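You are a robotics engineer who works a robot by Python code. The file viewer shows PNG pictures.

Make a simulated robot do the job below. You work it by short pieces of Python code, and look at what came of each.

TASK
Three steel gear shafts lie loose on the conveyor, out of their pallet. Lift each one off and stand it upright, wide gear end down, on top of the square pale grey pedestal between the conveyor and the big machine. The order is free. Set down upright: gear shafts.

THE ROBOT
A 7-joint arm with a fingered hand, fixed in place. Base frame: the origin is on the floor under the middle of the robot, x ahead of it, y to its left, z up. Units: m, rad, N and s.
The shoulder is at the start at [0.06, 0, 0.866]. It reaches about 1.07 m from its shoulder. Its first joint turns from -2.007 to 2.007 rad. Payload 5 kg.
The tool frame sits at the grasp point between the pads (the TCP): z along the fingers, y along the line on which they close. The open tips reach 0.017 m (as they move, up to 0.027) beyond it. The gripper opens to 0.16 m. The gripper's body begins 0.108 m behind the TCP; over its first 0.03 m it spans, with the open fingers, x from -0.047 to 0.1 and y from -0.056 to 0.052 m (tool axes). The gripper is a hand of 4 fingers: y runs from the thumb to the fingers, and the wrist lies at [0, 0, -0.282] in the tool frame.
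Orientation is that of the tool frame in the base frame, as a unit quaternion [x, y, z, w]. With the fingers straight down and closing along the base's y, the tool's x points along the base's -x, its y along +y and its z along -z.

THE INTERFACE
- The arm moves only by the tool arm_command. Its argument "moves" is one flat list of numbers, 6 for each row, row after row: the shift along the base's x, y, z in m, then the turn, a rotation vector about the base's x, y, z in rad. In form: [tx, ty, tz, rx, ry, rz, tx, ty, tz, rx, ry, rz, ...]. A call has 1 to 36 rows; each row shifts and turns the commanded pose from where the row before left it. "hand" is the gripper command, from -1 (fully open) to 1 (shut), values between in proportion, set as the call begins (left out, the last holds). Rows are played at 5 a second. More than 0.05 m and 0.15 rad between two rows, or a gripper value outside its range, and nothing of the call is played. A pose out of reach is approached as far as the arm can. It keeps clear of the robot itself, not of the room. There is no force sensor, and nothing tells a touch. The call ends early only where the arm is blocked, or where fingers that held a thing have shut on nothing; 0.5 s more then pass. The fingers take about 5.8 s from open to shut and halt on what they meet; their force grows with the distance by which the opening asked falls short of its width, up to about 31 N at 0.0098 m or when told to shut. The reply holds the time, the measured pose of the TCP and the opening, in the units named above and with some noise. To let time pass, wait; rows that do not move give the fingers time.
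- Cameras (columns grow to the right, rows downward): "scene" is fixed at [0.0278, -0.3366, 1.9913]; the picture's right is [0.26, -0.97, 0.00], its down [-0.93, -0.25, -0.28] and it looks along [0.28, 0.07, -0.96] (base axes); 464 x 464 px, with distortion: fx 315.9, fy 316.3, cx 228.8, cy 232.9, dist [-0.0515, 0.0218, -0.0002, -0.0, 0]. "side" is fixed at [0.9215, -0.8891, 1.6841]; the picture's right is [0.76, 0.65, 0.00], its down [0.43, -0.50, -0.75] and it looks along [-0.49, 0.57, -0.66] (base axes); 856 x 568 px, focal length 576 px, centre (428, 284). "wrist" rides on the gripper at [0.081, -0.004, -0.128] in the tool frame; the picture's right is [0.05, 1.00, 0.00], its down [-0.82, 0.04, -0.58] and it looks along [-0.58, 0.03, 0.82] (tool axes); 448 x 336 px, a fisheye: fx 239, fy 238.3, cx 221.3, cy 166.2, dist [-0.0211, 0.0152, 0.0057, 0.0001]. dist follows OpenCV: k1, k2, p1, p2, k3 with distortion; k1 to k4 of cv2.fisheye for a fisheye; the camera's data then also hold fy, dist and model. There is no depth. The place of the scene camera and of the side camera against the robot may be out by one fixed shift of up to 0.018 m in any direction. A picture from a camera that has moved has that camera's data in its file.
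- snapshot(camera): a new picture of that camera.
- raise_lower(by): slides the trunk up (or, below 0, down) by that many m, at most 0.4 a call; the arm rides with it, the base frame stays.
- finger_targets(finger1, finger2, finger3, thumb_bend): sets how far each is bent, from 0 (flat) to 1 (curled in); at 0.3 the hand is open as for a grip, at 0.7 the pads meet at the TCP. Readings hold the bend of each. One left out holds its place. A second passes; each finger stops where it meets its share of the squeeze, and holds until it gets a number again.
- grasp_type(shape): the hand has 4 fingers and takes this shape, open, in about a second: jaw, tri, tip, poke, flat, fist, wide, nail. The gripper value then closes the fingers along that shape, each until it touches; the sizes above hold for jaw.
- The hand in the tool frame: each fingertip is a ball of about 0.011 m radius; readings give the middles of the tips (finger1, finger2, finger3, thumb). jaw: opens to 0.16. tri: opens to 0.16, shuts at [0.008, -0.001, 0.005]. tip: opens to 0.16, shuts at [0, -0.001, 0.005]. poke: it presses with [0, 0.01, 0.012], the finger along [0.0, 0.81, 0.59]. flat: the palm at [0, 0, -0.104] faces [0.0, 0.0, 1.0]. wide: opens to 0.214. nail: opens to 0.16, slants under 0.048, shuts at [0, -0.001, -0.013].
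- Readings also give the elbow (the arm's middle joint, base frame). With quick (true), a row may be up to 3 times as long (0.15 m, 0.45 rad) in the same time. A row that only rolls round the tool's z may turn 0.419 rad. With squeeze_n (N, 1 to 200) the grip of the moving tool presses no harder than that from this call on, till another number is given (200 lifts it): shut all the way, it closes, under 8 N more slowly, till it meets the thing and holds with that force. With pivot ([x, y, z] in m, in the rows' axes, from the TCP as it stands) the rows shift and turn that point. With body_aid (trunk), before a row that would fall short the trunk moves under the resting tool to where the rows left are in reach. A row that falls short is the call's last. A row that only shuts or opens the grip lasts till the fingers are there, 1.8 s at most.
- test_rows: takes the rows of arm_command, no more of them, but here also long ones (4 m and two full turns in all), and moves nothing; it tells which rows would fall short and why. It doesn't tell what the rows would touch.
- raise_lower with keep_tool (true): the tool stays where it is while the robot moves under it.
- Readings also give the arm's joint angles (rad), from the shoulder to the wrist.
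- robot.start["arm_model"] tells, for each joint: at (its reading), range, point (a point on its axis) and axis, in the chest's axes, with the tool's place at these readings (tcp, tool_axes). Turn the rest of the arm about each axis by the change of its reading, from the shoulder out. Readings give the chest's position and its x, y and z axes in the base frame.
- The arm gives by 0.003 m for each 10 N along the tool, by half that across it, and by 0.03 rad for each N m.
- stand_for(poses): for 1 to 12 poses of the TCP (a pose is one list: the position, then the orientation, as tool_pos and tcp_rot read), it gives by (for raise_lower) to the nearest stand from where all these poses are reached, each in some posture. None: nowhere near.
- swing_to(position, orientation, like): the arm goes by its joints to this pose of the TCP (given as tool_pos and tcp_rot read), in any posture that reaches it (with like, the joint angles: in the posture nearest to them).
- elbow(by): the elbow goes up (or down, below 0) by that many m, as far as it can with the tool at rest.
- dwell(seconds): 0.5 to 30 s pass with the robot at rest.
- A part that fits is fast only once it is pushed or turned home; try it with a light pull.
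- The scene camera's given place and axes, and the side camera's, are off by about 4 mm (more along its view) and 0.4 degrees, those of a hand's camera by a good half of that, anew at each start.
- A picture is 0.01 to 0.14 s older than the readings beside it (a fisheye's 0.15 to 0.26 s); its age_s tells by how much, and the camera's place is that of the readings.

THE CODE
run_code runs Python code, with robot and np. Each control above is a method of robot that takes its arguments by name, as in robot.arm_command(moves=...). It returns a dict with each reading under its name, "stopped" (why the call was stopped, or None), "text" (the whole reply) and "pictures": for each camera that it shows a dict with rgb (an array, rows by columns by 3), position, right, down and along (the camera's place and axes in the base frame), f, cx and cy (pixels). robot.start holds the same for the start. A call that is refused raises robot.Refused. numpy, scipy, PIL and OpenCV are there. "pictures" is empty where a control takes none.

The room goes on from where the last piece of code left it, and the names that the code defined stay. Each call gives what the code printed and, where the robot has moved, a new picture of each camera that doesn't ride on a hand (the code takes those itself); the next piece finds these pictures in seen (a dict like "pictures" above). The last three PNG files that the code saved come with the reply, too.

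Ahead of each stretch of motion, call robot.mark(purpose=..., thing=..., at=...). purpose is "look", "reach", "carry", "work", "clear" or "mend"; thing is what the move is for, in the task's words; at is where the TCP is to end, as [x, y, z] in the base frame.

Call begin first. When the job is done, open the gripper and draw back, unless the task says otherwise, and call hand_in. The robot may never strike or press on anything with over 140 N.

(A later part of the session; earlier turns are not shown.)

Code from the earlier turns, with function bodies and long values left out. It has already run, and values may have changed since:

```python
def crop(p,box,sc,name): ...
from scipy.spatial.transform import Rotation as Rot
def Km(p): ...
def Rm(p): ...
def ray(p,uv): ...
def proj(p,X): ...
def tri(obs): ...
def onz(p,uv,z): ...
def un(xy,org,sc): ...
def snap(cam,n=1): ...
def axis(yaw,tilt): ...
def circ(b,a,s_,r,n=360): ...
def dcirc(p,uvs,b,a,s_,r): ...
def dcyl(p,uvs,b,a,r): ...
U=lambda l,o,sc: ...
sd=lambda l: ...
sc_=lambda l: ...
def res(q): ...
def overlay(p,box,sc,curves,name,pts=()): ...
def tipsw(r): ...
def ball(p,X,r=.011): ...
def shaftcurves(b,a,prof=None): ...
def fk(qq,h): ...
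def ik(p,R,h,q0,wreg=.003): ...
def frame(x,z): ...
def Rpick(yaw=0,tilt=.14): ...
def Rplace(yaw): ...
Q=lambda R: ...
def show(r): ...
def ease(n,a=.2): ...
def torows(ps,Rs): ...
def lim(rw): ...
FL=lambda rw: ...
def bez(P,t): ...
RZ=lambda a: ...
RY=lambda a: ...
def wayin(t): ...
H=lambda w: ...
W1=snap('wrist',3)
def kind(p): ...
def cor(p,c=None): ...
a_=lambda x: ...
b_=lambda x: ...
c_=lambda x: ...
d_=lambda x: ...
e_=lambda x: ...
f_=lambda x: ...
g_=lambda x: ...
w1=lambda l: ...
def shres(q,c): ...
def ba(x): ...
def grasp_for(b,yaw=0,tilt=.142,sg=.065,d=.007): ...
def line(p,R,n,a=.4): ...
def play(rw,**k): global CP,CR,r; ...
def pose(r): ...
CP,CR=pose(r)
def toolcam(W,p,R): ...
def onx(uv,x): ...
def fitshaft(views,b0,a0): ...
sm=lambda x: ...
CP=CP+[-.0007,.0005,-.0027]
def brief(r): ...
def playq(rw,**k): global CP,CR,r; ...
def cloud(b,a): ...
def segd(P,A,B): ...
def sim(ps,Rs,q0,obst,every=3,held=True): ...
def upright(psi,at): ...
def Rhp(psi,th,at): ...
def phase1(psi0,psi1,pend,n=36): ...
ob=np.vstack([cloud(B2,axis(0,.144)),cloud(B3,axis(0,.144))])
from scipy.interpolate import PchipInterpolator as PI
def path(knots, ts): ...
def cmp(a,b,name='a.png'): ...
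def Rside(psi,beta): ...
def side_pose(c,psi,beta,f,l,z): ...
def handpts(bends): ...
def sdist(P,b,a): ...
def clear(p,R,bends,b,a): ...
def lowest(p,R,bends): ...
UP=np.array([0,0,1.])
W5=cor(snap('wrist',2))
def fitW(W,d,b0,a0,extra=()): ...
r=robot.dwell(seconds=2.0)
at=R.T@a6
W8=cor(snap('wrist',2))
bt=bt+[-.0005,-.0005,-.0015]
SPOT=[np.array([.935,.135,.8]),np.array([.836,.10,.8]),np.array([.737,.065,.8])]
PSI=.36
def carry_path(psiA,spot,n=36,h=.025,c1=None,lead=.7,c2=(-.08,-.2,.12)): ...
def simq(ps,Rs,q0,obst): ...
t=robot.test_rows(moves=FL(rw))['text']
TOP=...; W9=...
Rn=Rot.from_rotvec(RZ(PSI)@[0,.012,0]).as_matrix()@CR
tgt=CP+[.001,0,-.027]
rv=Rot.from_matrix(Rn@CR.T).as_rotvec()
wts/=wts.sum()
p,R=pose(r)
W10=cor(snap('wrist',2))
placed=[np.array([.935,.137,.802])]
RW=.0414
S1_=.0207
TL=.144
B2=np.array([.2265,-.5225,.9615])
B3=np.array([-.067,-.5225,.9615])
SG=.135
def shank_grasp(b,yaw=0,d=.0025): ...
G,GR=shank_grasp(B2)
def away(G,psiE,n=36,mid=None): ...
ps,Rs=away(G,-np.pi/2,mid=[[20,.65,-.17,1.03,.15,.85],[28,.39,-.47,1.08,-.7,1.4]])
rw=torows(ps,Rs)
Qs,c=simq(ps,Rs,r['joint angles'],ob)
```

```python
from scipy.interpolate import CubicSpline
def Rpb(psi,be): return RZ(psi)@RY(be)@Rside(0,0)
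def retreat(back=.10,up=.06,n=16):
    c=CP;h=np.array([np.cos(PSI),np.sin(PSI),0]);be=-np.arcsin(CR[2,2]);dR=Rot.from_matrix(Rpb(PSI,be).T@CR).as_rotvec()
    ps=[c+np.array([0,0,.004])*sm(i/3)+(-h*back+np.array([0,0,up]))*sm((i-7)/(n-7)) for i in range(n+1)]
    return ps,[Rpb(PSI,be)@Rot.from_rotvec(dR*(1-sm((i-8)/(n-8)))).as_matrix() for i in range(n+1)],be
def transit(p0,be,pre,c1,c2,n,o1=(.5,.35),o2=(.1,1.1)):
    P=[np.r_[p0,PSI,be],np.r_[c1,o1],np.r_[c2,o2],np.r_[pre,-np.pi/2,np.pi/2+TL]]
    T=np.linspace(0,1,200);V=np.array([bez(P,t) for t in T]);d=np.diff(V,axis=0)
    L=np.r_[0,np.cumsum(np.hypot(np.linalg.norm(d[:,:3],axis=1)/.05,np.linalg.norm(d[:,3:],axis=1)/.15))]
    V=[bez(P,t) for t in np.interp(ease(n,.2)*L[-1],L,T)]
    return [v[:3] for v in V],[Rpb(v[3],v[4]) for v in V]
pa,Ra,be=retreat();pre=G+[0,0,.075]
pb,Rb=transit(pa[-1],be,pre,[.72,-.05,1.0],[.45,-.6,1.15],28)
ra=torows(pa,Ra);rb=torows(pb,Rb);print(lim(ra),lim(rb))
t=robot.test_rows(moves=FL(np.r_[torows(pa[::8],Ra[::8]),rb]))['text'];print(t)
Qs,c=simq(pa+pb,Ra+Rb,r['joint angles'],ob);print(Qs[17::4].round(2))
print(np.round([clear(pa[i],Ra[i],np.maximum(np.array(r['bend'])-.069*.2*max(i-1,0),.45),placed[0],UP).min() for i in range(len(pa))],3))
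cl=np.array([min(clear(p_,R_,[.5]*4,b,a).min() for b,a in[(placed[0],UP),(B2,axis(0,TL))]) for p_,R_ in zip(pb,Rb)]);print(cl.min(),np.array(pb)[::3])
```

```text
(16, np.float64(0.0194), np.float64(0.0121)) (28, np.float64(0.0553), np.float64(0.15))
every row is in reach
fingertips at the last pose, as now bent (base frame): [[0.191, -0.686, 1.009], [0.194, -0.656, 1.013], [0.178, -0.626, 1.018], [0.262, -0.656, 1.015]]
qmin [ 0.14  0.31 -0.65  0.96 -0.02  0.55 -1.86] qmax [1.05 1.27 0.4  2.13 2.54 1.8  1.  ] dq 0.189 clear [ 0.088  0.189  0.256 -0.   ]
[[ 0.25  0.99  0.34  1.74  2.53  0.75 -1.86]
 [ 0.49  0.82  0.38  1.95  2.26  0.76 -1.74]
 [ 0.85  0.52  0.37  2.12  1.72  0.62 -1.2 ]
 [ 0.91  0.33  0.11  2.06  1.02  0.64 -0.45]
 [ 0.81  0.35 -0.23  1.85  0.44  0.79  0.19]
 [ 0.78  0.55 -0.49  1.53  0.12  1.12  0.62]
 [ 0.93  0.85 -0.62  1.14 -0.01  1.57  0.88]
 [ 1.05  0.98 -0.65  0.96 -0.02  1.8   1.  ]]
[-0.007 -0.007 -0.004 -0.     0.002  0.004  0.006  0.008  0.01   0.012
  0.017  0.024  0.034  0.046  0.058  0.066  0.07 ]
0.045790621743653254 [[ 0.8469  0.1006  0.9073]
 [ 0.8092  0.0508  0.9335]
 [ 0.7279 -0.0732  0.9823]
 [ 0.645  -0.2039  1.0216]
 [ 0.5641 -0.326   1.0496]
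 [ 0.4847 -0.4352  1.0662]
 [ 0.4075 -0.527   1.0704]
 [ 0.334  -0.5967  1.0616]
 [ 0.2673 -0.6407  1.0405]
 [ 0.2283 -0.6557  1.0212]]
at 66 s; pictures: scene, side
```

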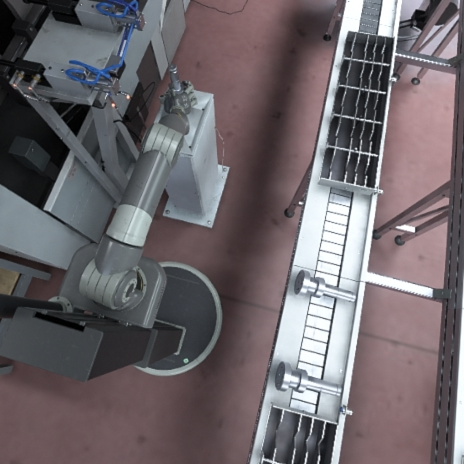

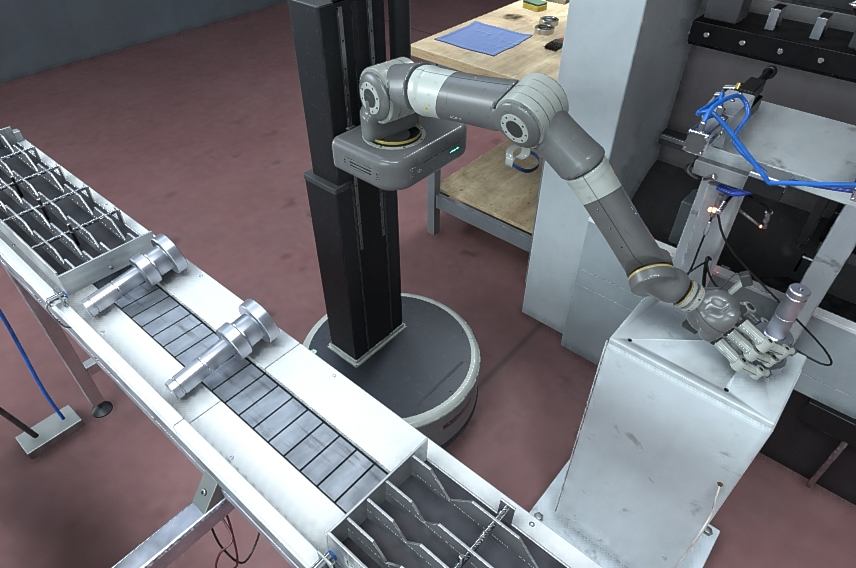

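```python
pb,Rb=transit(pa[-1],be,pre,[.72,-.05,1.0],[.45,-.6,1.15],33);rb=torows(pb,Rb);print(lim(rb))
robot.mark(purpose="clear",thing="first gear shaft",at=FL(pa[-1]))
playq(ra,hand=H(.10))
Wp1=cor(snap('wrist'))
if r['stopped'] is None:
    robot.mark(purpose="reach",thing="second gear shaft",at=FL(G))
    playq(rb,hand=H(.06));print(r['joint angles'])
robot.snapshot(camera='wrist');W=cor(snap('wrist',2))
overlay(W,(0,0,448,336),3,shaftcurves(B2,axis(0,TL))+[circ(B2,axis(0,TL),.1225,.0177,60)]+[ball(W,X) for X in tipsw(r)],'a.png')
S=cor(snap('side',2));overlay(S,(690,260,840,430),6,shaftcurves(placed[0],UP)+[TOP],'b.png')
```

```text
(33, np.float64(0.0469), np.float64(0.1273))
70.3 None err [-0.0008  0.0005  0.0008] [ 0.0001 -0.0034  0.005 ] y [ 0.061   0.061   0.0608 -0.0635] z [0.0069 0.0059 0.0056 0.0033] [0.45, 0.45, 0.45, 0.44]
77.5 None err [-0.0019 -0.0012 -0.0002] [-0.001   0.004   0.0031] y [ 0.0403  0.0404  0.0399 -0.0436] z [0.0059 0.0063 0.0062 0.0036] [0.55, 0.55, 0.55, 0.55]
[1.068, 0.977, -0.606, 0.949, -0.054, 1.791, 1.016]
at 77 s; pictures: scene, side, a.png, b.png
```

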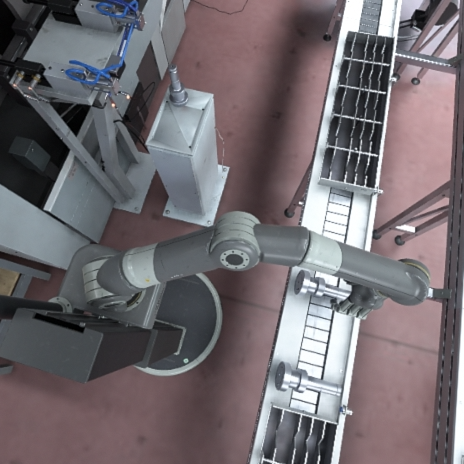

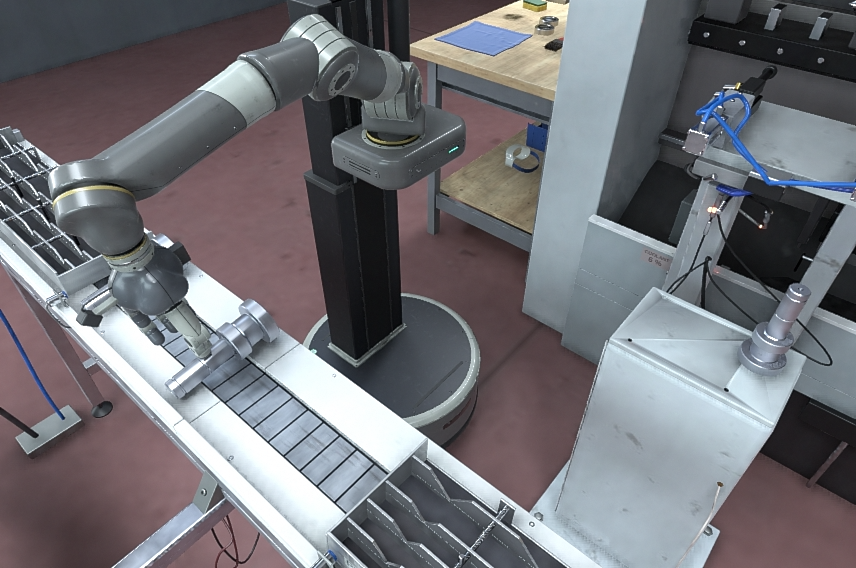

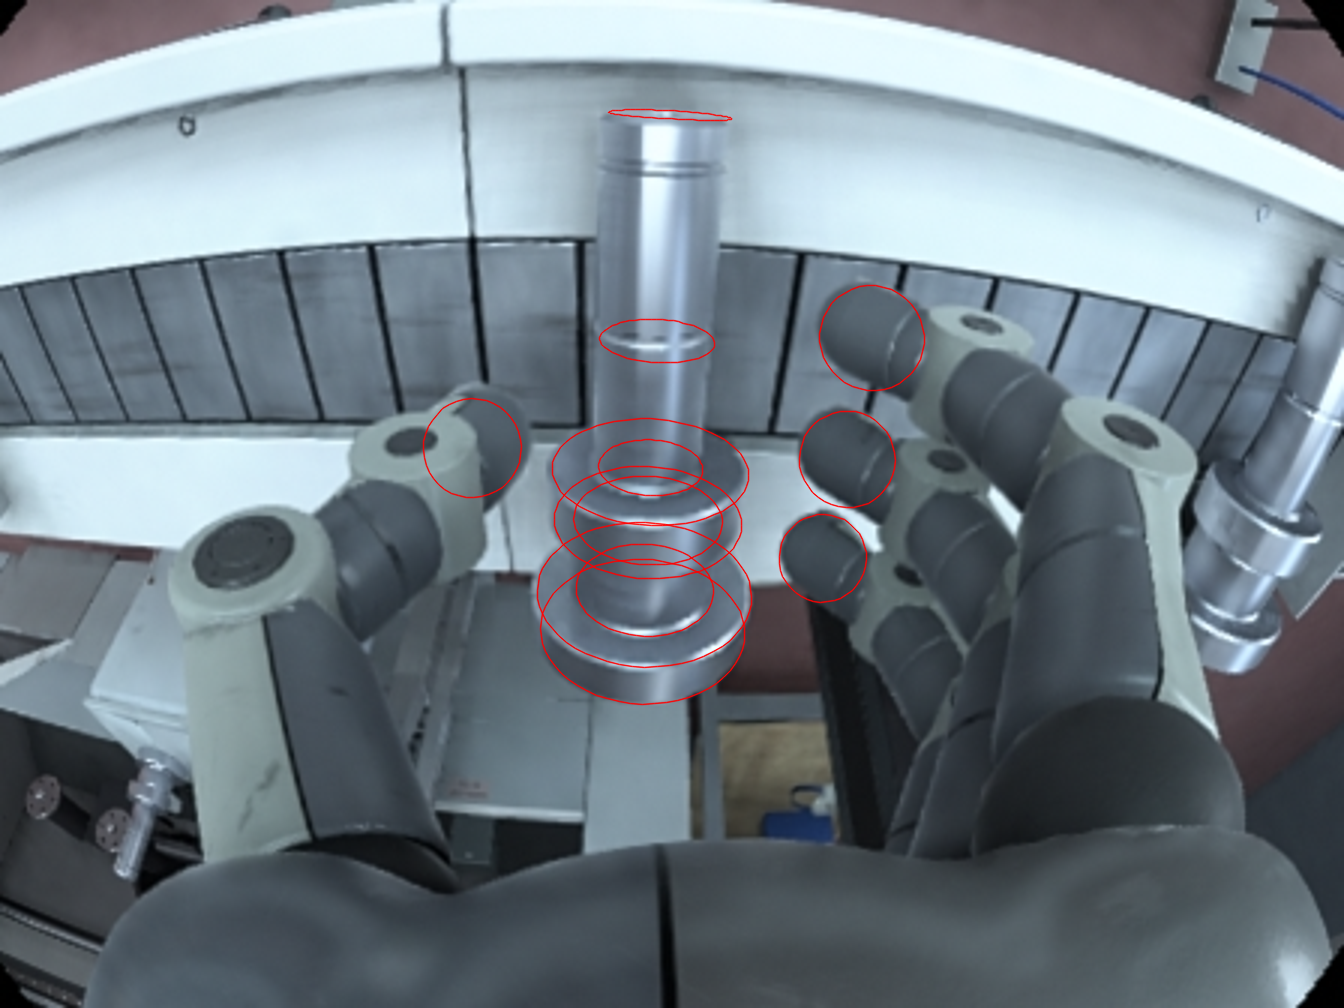

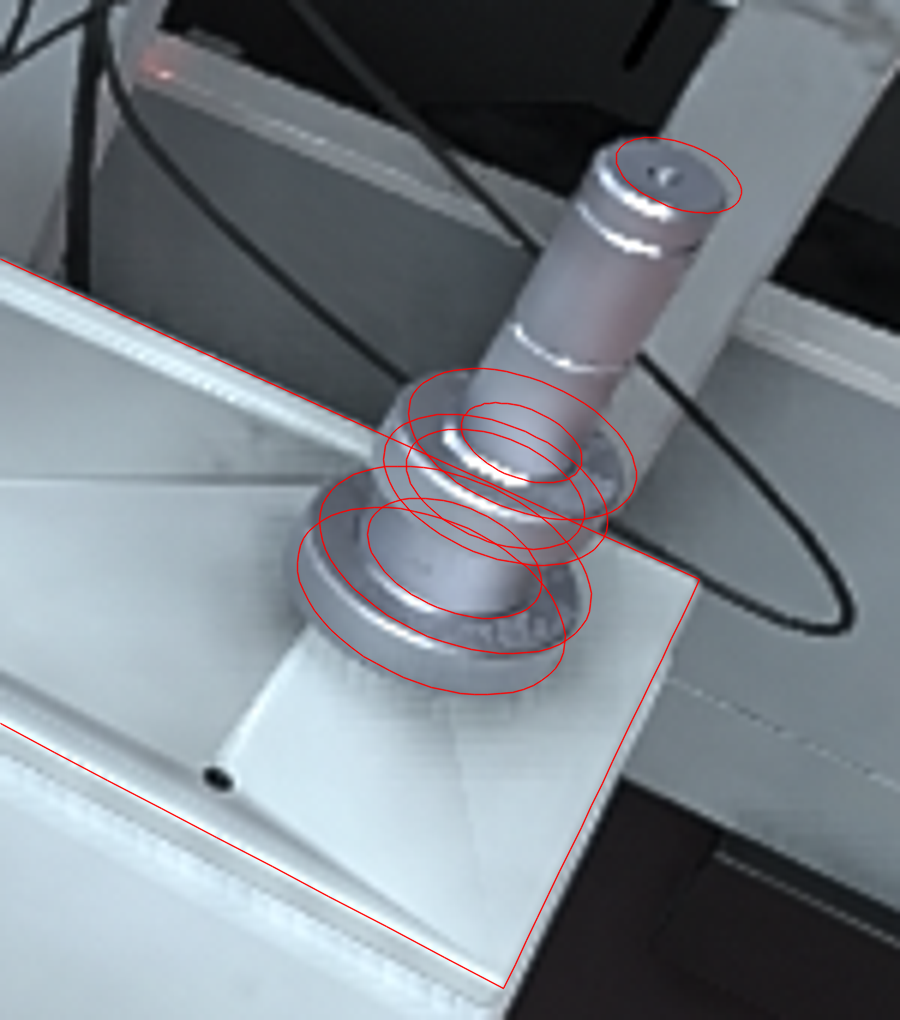

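```python
B2=np.array([.228,-.5225,.9612]);G,GR=shank_grasp(B2,d=.003)
def tipup(B,G,GR,psiE,yE=-.548,d0=.0,d1=.55,y0=.0,y1=1.05,psiM=None):
    a0=axis(0,TL);n0=-GR[:,2];F0=np.c_[a0,np.cross(n0,a0),n0]
    Cf=B+a0*S1_-n0*RW;C0=Cf+[0,S1_,0]
    gp=F0.T@(G-B);gR=F0.T@GR
    E=np.linspace(-TL,np.pi/2,400);psi=-np.pi/2+((psiM if psiM is not None else psiE)+np.pi/2)*sm((E-y0)/(y1-y0))
    if psiM is not None: psi=psi+(psiE-psiM)*sm((E-1.0)/.57)
    h=np.c_[np.cos(psi),np.sin(psi),0*psi];dl=np.r_[0,np.diff(sm((E-d0)/(d1-d0)))];D=np.cumsum(h*dl[:,None],0)
    L=(yE+RW*h[-1,1]-C0[1])/D[-1,1];C=C0+D*L
    def f(e):
        ps_=np.interp(e,E,psi);c=np.array([np.interp(e,E,C[:,k]) for k in range(3)]);hh=np.array([np.cos(ps_),np.sin(ps_),0])
        a=hh*np.cos(e)+UP*np.sin(e);n=-hh*np.sin(e)+UP*np.cos(e);F=np.c_[a,np.cross(n,a),n]
        b=c+RW*n+((hh-a)*S1_ if e<0 else 0)
        return b+F@gp+UP*np.interp(e,[-TL,-.1,.5,1.,1.6],[0,.003,.002,0,0]),F@gR,b,a
    print('drag',L,'end',f(np.pi/2)[2]);return f
ob=cloud(B3,axis(0,TL))
f2=tipup(B2,G,GR,-.7)
e1=PI([0,4,8,20,21],[-TL,-.085,.04,.6,.6])(np.arange(21));e1[1]=-TL+.008;e2=.6+(np.pi/2-.6)*ease(18,.35)
pp=[f2(e) for e in np.r_[e1,e2[1:]]];ps=[x[0] for x in pp];Rs=[x[1] for x in pp];rw=torows(ps,Rs);print(lim(rw));print(np.linalg.norm(rw[:,:3],axis=1).round(4))
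Qs,c=simq(ps,Rs,r['joint angles'],ob);print(Qs[::4].round(2))
```

```text
drag 0.059535138436491004 end [ 0.2062 -0.548   0.9173]
(38, np.float64(0.0115), np.float64(0.0919))
[0.0015 0.0028 0.0032 0.0026 0.0029 0.0037 0.0042 0.0049 0.0056 0.0074
 0.0093 0.0109 0.0115 0.0111 0.0099 0.0086 0.0075 0.0063 0.0041 0.0014
 0.0016 0.0045 0.0071 0.0089 0.01   0.0104 0.0103 0.0102 0.0102 0.0102
 0.0102 0.0102 0.01   0.0092 0.0078 0.006  0.0037 0.0013]
qmin [ 0.86  0.41 -0.64  1.02  0.05  0.31 -2.01] qmax [1.95 1.04 0.32 2.31 1.73 1.67 1.17] dq 0.37 clear [ 0.087  0.074  0.104 -0.   ]
[[ 1.06  1.04 -0.59  1.02  0.05  1.62  1.07]
 [ 1.02  0.98 -0.6   1.12  0.09  1.51  1.1 ]
 [ 0.94  0.87 -0.63  1.31  0.17  1.28  1.16]
 [ 0.86  0.74 -0.63  1.49  0.27  0.95  1.13]
 [ 0.94  0.57 -0.45  1.69  0.46  0.58  0.87]
 [ 1.13  0.47 -0.22  1.82  0.65  0.41  0.57]
 [ 1.52  0.42  0.19  1.95  1.06  0.31 -0.03]
 [ 1.8   0.42  0.32  2.14  1.64  0.69 -1.09]
 [ 1.95  0.52  0.32  2.28  1.72  1.15 -1.62]
 [ 1.95  0.68  0.21  2.31  1.55  1.6  -1.96]]
at 77 s; pictures: none, as the robot has not moved
```

```python
def sched(f,ea,eb,n,a=.3):
    E=np.linspace(ea,eb,120);P=[f(e) for e in E];rw=torows([x[0] for x in P],[x[1] for x in P])
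    L=np.r_[0,np.cumsum(np.hypot(np.linalg.norm(rw[:,:3],axis=1)/.12,np.linalg.norm(rw[:,3:],axis=1)))];return np.interp(ease(n,a)*L[-1],L,E)
for kw in[dict(psiE=-.75,psiM=-.6,y1=.7,d0=.05,d1=.65),dict(psiE=-.7,psiM=-.45,y0=-.08,y1=.6,d0=.05,d1=.65),dict(psiE=-.8,psiM=-.55,y0=-.1,y1=.45,d0=.05,d1=.65),dict(psiE=-.65,psiM=-.45,y0=-.1,y1=.45,d0=.05,d1=.65)]:
    f2=tipup(B2,G,GR,**kw);es=np.r_[sched(f2,-TL,.65,24),sched(f2,.65,np.pi/2,18)[1:]]
    pp=[f2(e) for e in es];ps=[x[0] for x in pp];Rs=[x[1] for x in pp];print(kw,lim(torows(ps,Rs)))
    Qs,c=simq(ps,Rs,r['joint angles'],ob);print(Qs[-1].round(2))
```

```text
drag 0.07000382066588422 end [ 0.2296 -0.548   0.9173]
{'psiE': -0.75, 'psiM': -0.6, 'y1': 0.7, 'd0': 0.05, 'd1': 0.65} (42, np.float64(0.0093), np.float64(0.0746))
qmin [ 0.87  0.44 -0.63  1.02  0.05  0.58 -2.07] qmax [1.95 1.04 0.3  2.35 1.76 1.63 1.15] dq 0.191 clear [ 0.11   0.096  0.121 -0.   ]
[ 1.95  0.71  0.28  2.35  1.66  1.63 -2.07]
drag 0.08266917009205929 end [ 0.2505 -0.548   0.9173]
{'psiE': -0.7, 'psiM': -0.45, 'y0': -0.08, 'y1': 0.6, 'd0': 0.05, 'd1': 0.65} (42, np.float64(0.0099), np.float64(0.0797))
qmin [ 0.9   0.48 -0.61  1.02  0.05  0.7  -2.05] qmax [1.95 1.04 0.34 2.32 1.71 1.62 1.12] dq 0.157 clear [ 0.115  0.098  0.116 -0.   ]
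[ 1.95  0.72  0.32  2.32  1.65  1.58 -2.05]
drag 0.09433791311180913 end [ 0.268  -0.548   0.9173]
{'psiE': -0.8, 'psiM': -0.55, 'y0': -0.1, 'y1': 0.45, 'd0': 0.05, 'd1': 0.65} (42, np.float64(0.0102), np.float64(0.0771))
qmin [ 0.9   0.47 -0.6   1.02  0.05  0.58 -2.15] qmax [1.84 1.04 0.3  2.38 1.93 1.65 1.1 ] dq 0.195 clear [ 0.146  0.13   0.148 -0.   ]
[ 1.84  0.71  0.3   2.38  1.84  1.65 -2.15]
drag 0.09695687192410936 end [ 0.2705 -0.548   0.9173]
{'psiE': -0.65, 'psiM': -0.45, 'y0': -0.1, 'y1': 0.45, 'd0': 0.05, 'd1': 0.65} (42, np.float64(0.0107), np.float64(0.082))
qmin [ 0.91  0.49 -0.6   1.02  0.05  0.67 -2.02] qmax [1.95 1.04 0.36 2.29 1.7  1.62 1.1 ] dq 0.165 clear [ 0.12   0.098  0.111 -0.   ]
[ 1.95  0.74  0.36  2.29  1.64  1.54 -2.02]
at 77 s; pictures: none, as the robot has not moved
```

```python
playq(line(G+[.0008,.0005,0],GR,7),hand=H(.054))
if r['stopped'] is None: playq(np.zeros((2,6)),hand=1)
robot.snapshot(camera='wrist');Wa=cor(snap('wrist',2))
pg,Rg=pose(r);bt=Rg.T@(B2-pg);at=Rg.T@axis(0,TL);print(bt,at)
def full(b,a): return shaftcurves(b,a)+[circ(b,a,.1225,.0177,60)]
overlay(Wa,(0,0,448,336),3,full(B2,axis(0,TL))+[ball(Wa,X) for X in tipsw(r)],'a.png')
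S=cor(snap('side',2));overlay(S,(140,290,290,420),7,full(B2,axis(0,TL))+[ball(S,tipsw(r)[3])],'b.png')
```

```text
79.3 None err [-0.0008  0.0012 -0.002 ] [-0.001   0.004   0.0031] y [ 0.0371  0.0369  0.037  -0.0398] z [0.0065 0.0062 0.0066 0.0044] [0.57, 0.57, 0.57, 0.56]
80.9 None err [-0.0002  0.0008 -0.0021] [0.0018 0.0069 0.0033] y [ 0.0247  0.0251  0.0249 -0.0257] z [0.0056 0.0061 0.0064 0.0035] [0.63, 0.63, 0.63, 0.62]
[-0.134  -0.0007 -0.    ] [ 1.      0.0023 -0.0018]
at 81 s; pictures: scene, side, a.png, b.png
```

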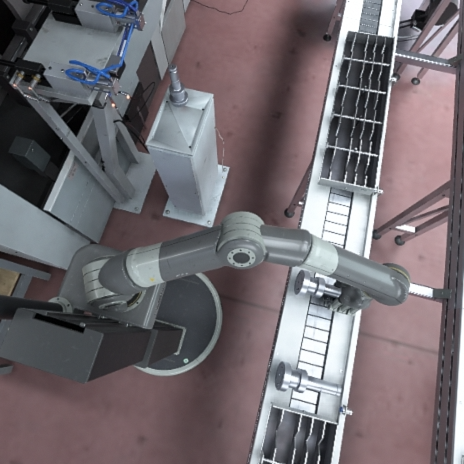

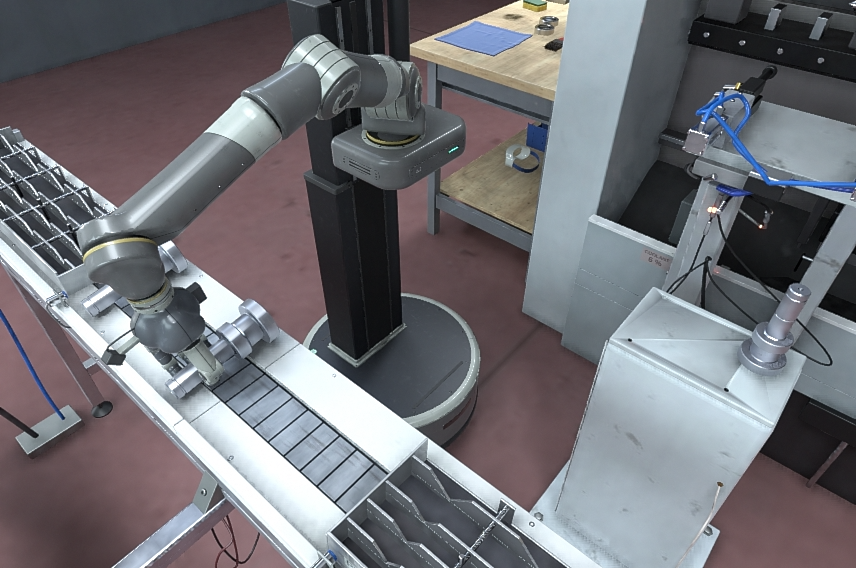

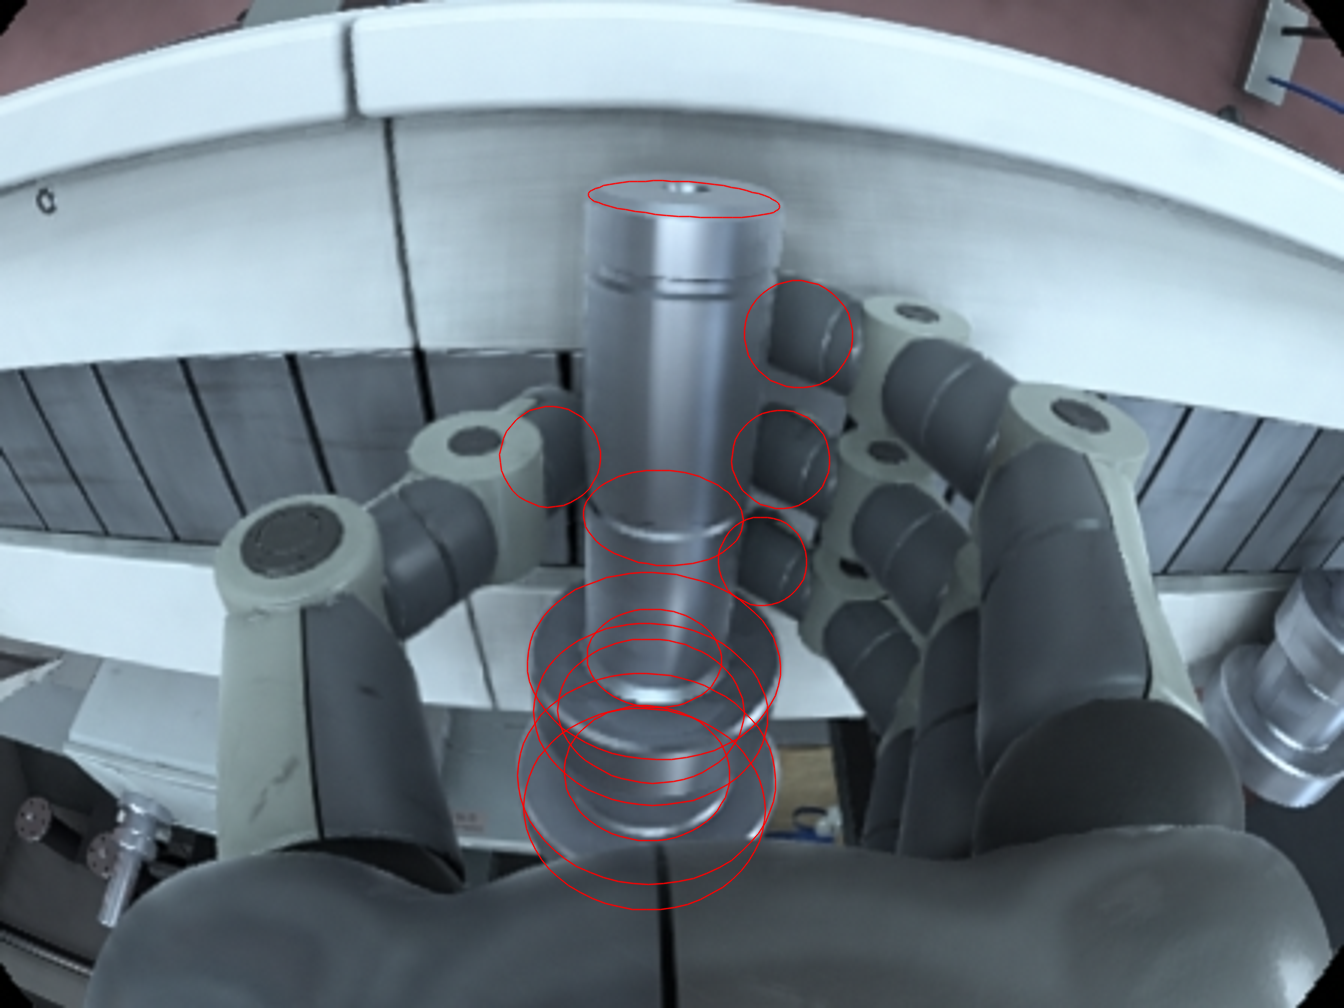

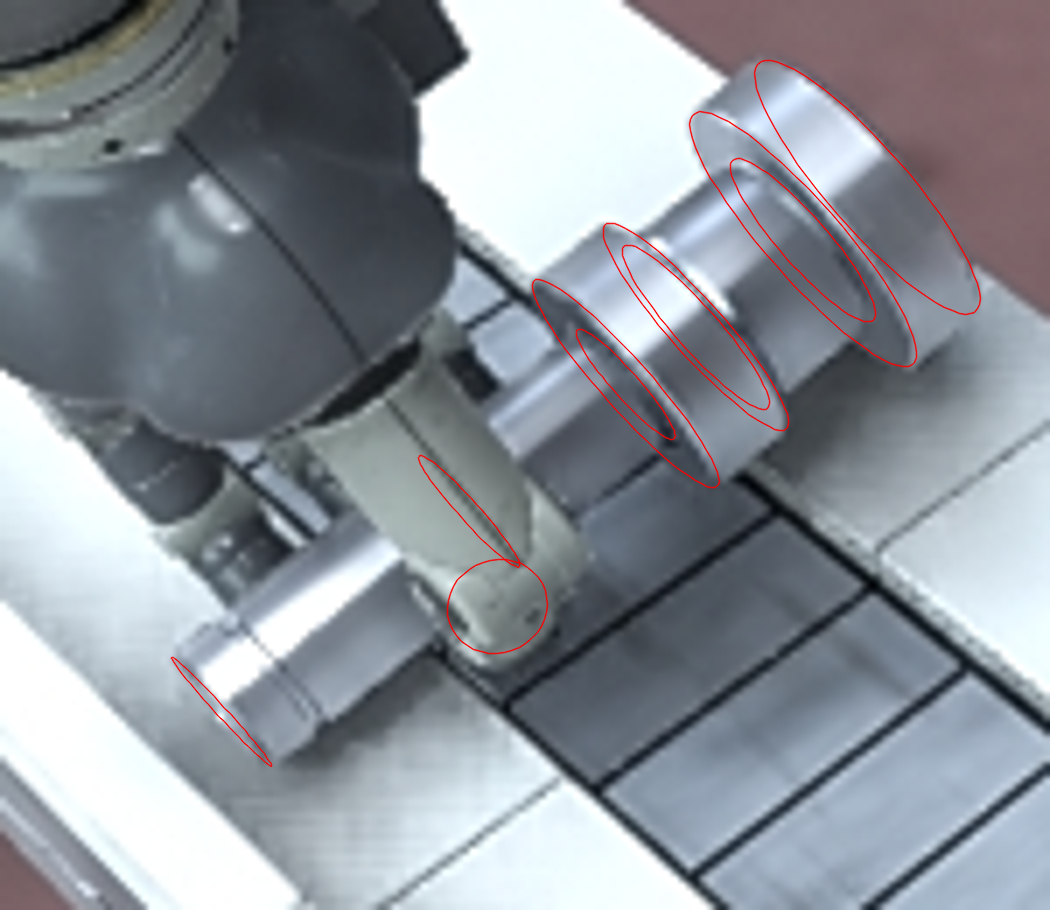

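```python
KW=dict(psiE=-.8,psiM=-.5,y0=-.1,y1=.5,d0=.05,d1=.65)
f2=tipup(B2,pg,GR,**KW)
pp=[f2(e) for e in sched(f2,-TL,.7,26,.3)];ps=[x[0]+(CP-pg)*(1-sm(i/6)) for i,x in enumerate(pp)];Rs=[x[1] for x in pp];Rs[0]=CR
rw=torows(ps,Rs);t=robot.test_rows(moves=FL(rw))['text'];print(lim(rw),t,rw[:8,2])
robot.mark(purpose="carry",thing="second gear shaft",at=FL(f2(np.pi/2)[0]))
if t.startswith('every'):
    playq(rw);print(r['joint angles'])
    robot.snapshot(camera='wrist');Wb=cor(snap('wrist',2));cmp(Wa['rgb'],Wb['rgb'])
    p,R=pose(r);S=cor(snap('side',2));overlay(S,(160,260,330,420),6,full(p+R@bt,R@at),'b.png')
```

```text
drag 0.09405111171333563 end [ 0.2669 -0.548   0.9173]
(26, np.float64(0.0097), np.float64(0.0742)) every row is in reach
fingertips at the last pose, as now bent (base frame): [[0.374, -0.649, 1.051], [0.354, -0.638, 1.031], [0.333, -0.627, 1.012], [0.376, -0.593, 1.034]] [0.0009 0.0029 0.0045 0.0044 0.004  0.0042 0.0042 0.0039]
86.4 None err [-0.0023 -0.0016  0.0002] [0.0049 0.0037 0.0001] y [ 0.0247  0.0251  0.0249 -0.0257] z [0.0056 0.0061 0.0064 0.0035] [0.63, 0.63, 0.63, 0.62]
[1.372, 0.517, 0.082, 1.775, 0.798, 0.639, -0.169]
at 86 s; pictures: scene, side, a.png, b.png
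```

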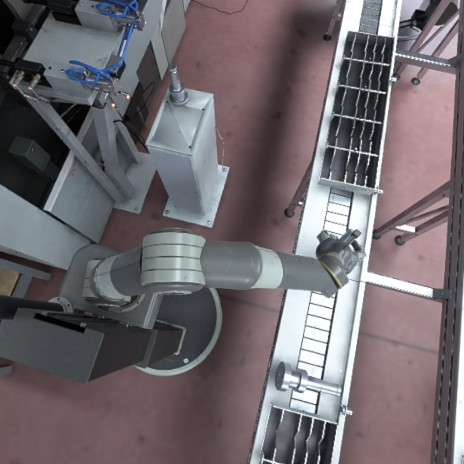

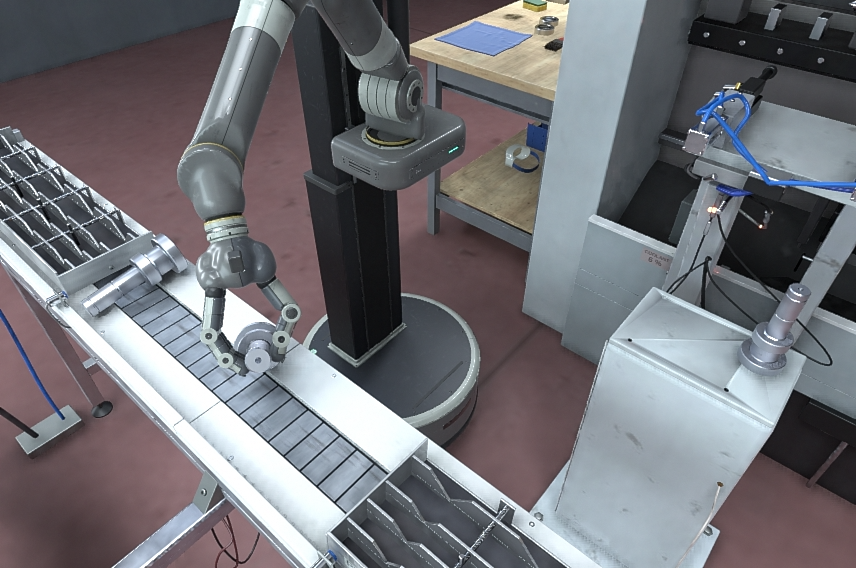

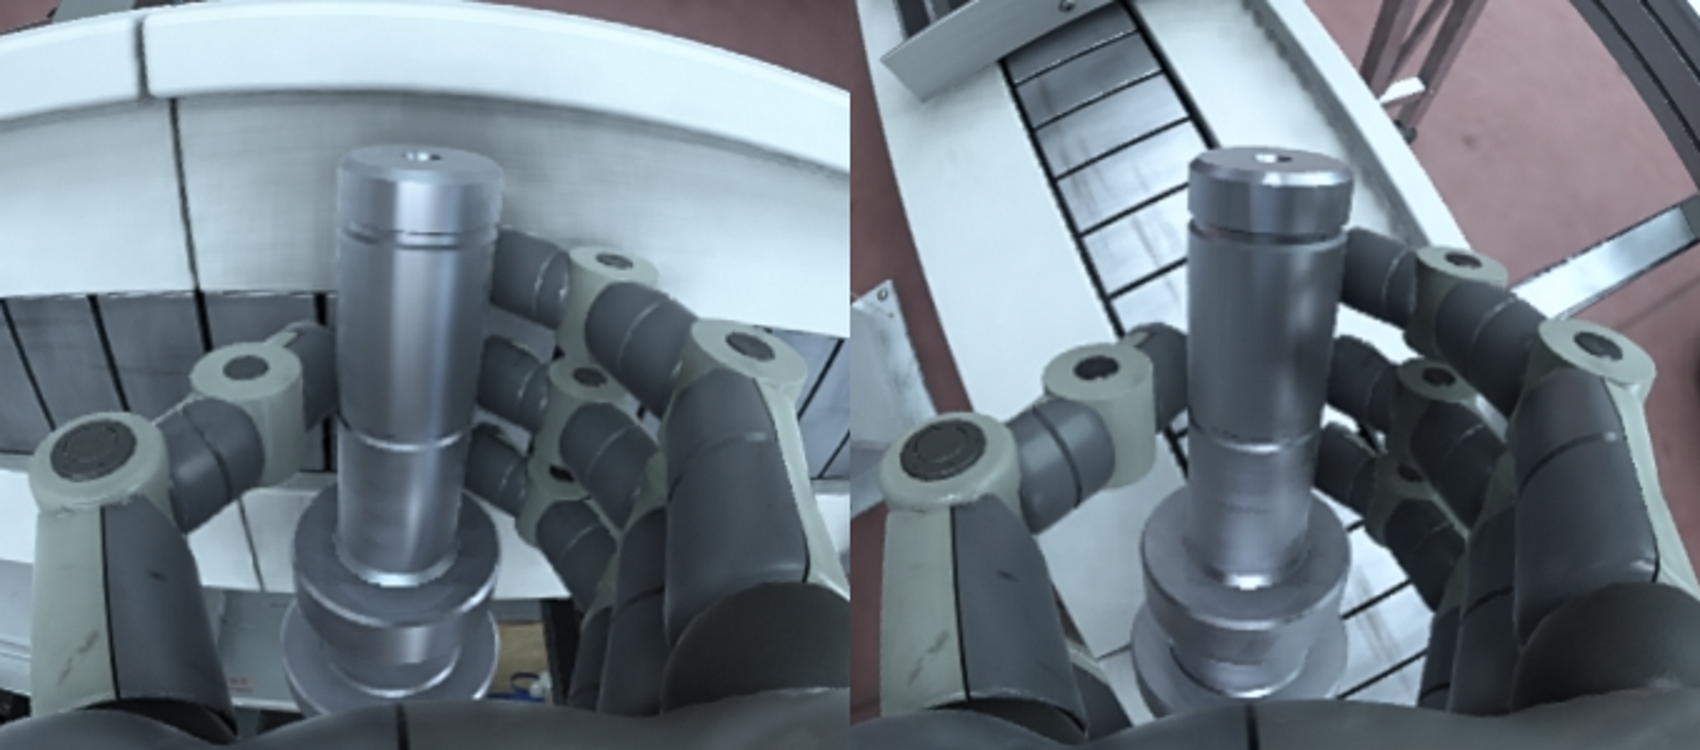

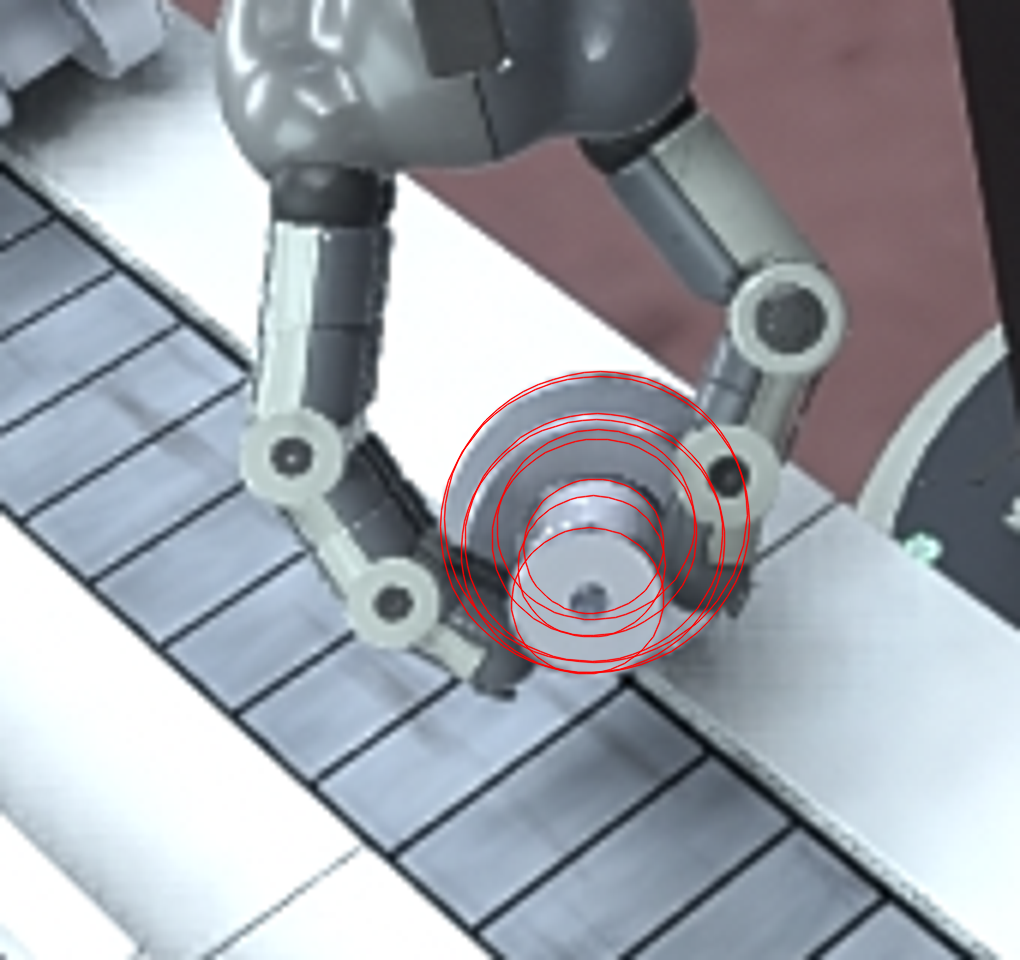

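```python
pp=[f2(e) for e in sched(f2,.7,np.pi/2,19,.35)];ps=[x[0]+UP*.001*sm(i/10) for i,x in enumerate(pp)];Rs=[x[1] for x in pp]
rw=torows(ps,Rs);t=robot.test_rows(moves=FL(rw))['text'];print(lim(rw),t)
if t.startswith('every'):
    playq(rw);print(r['joint angles'])
    robot.snapshot(camera='wrist');Wc=cor(snap('wrist',2));cmp(Wb['rgb'],Wc['rgb'])
    p,R=pose(r);print(p+R@bt,R@at);S=cor(snap('side',2));overlay(S,(200,250,340,390),7,full(p+R@bt,R@at),'b.png')
```

```text
(19, np.float64(0.009), np.float64(0.0724)) every row is in reach
fingertips at the last pose, as now bent (base frame): [[0.253, -0.57, 1.082], [0.253, -0.57, 1.052], [0.253, -0.57, 1.022], [0.288, -0.533, 1.052]]
90.7 None err [ 0.0024 -0.0048  0.0057] [-0.0041  0.0048 -0.002 ] y [ 0.0056  0.0123  0.0058 -0.0043] z [ 0.0024  0.005   0.0033 -0.0016] [0.72, 0.7, 0.72, 0.72]
[1.632, 0.67, 0.096, 2.37, 1.843, 1.749, -2.087]
[ 0.269  -0.5533  0.924 ] [0.0019 0.0038 1.    ]
at 91 s; pictures: scene, side, a.png, b.png
```

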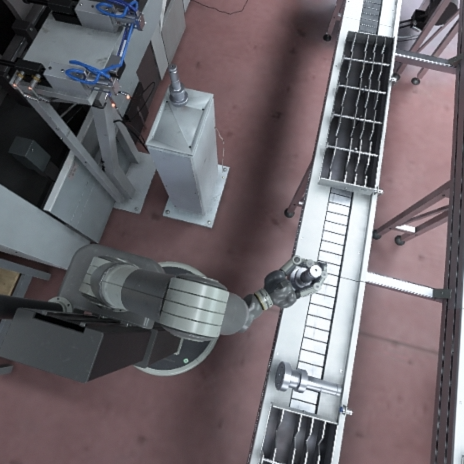

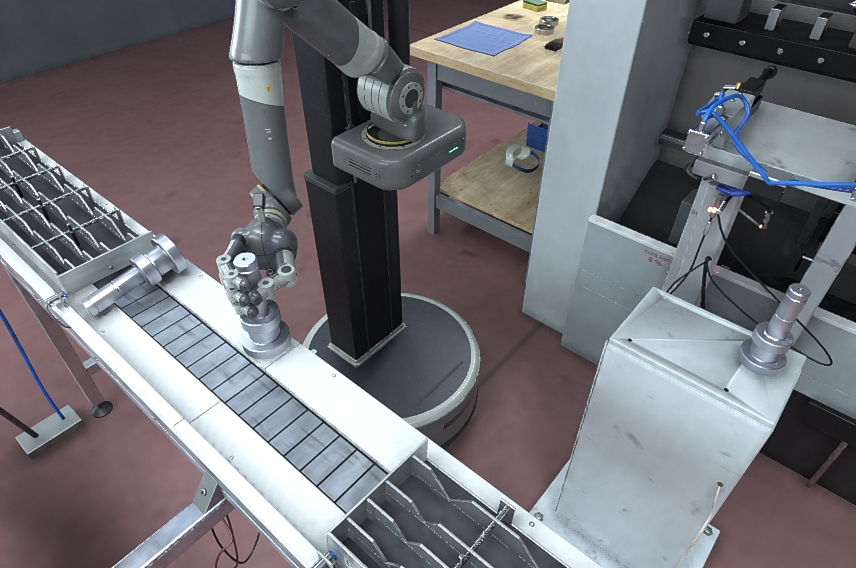

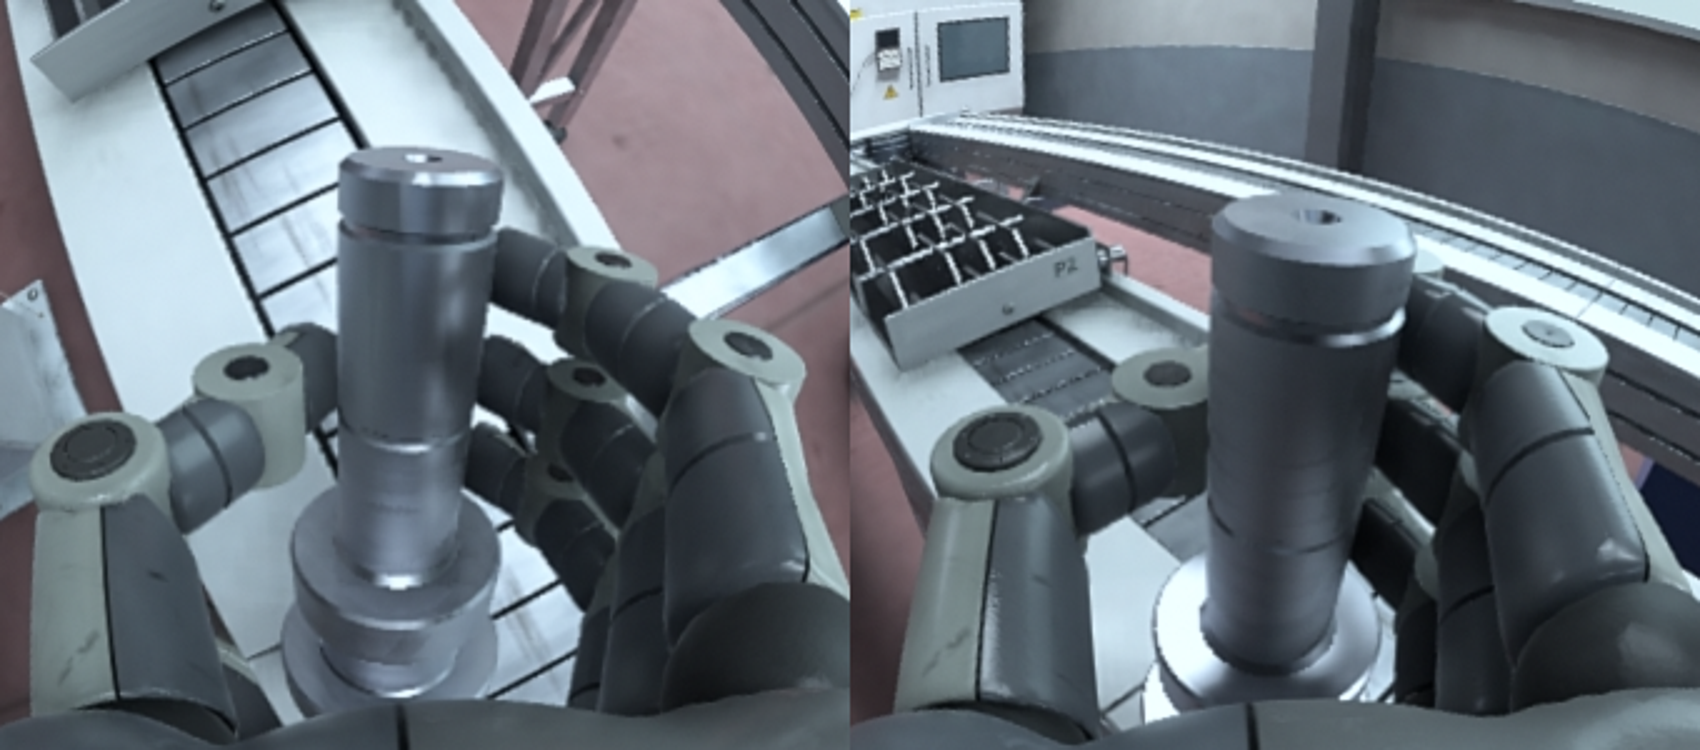

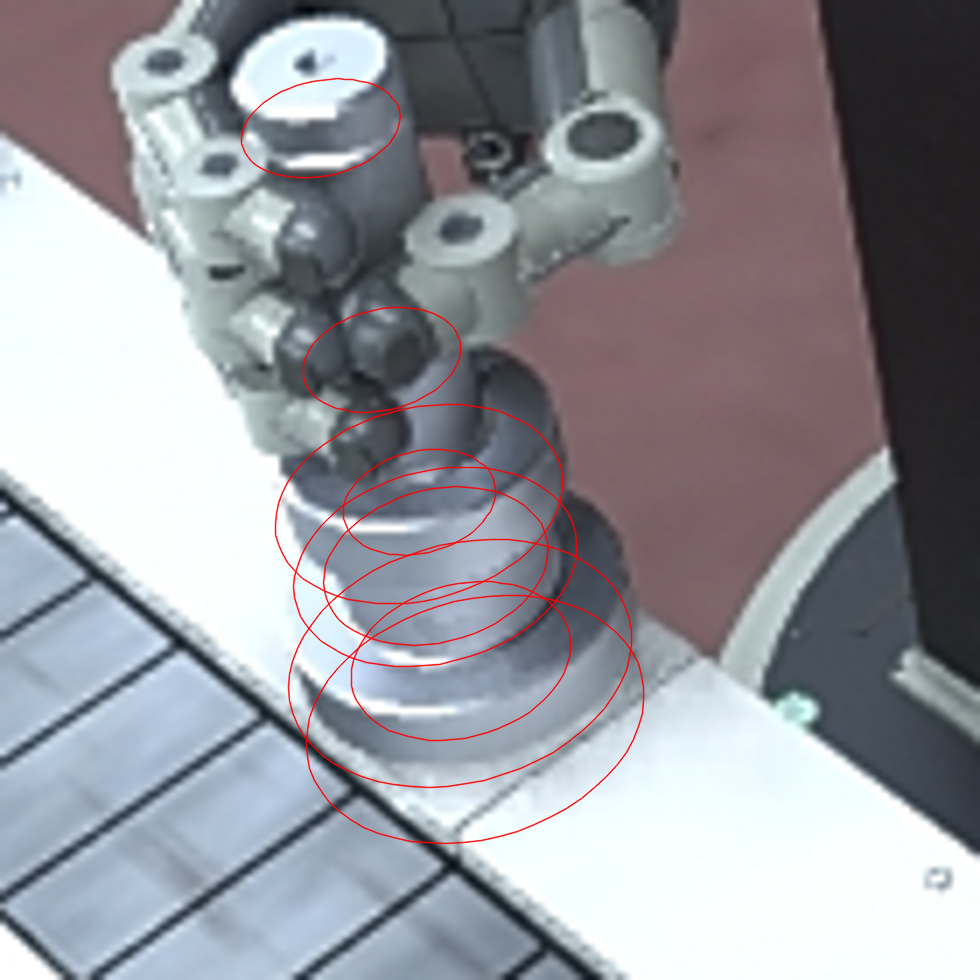

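```python
c2,a2=fitW(Wc,{'tipo':[(1213,222),(1270,193),(1370,205),(1415,245),(1340,262),(1250,245)],'c3':[(1153,625),(1175,575),(1365,585),(1381,635),(1180,680),(1350,685)],'sh2':[(1211,350),(1208,480),(1393,380),(1365,500)]},[.247,-.535,.919],[0,0,1],
 [(S,(200,250),7,{'tipo':[(231,78),(270,28),(330,16),(388,50),(360,100),(290,118)],'c1':[(300,665),(350,703),(420,714),(626,570),(590,505)],'c0':[(330,730),(420,764),(520,750),(600,690)],'c3':[(282,480),(330,517),(390,527),(545,390),(490,350)]})])
print(c2+a2*.19)
overlay(S,(200,250,340,390),7,full(c2,a2),'b.png');overlay(Wc,(0,0,448,336),3,full(c2,a2),'a.png')
print(clear(p,R,r['bend'],c2,a2))
```

```text
base [ 0.246  -0.54    0.9211] axis [-0.0215  0.0192  0.9996] yaw -2.2994784732010096 tilt -1.5419237425528982 rms 1.1635784477921662
[ 0.2419 -0.5363  1.111 ]
[-0.0075 -0.0044 -0.0079 -0.0012  0.0444]
at 91 s; pictures: b.png, a.png
```

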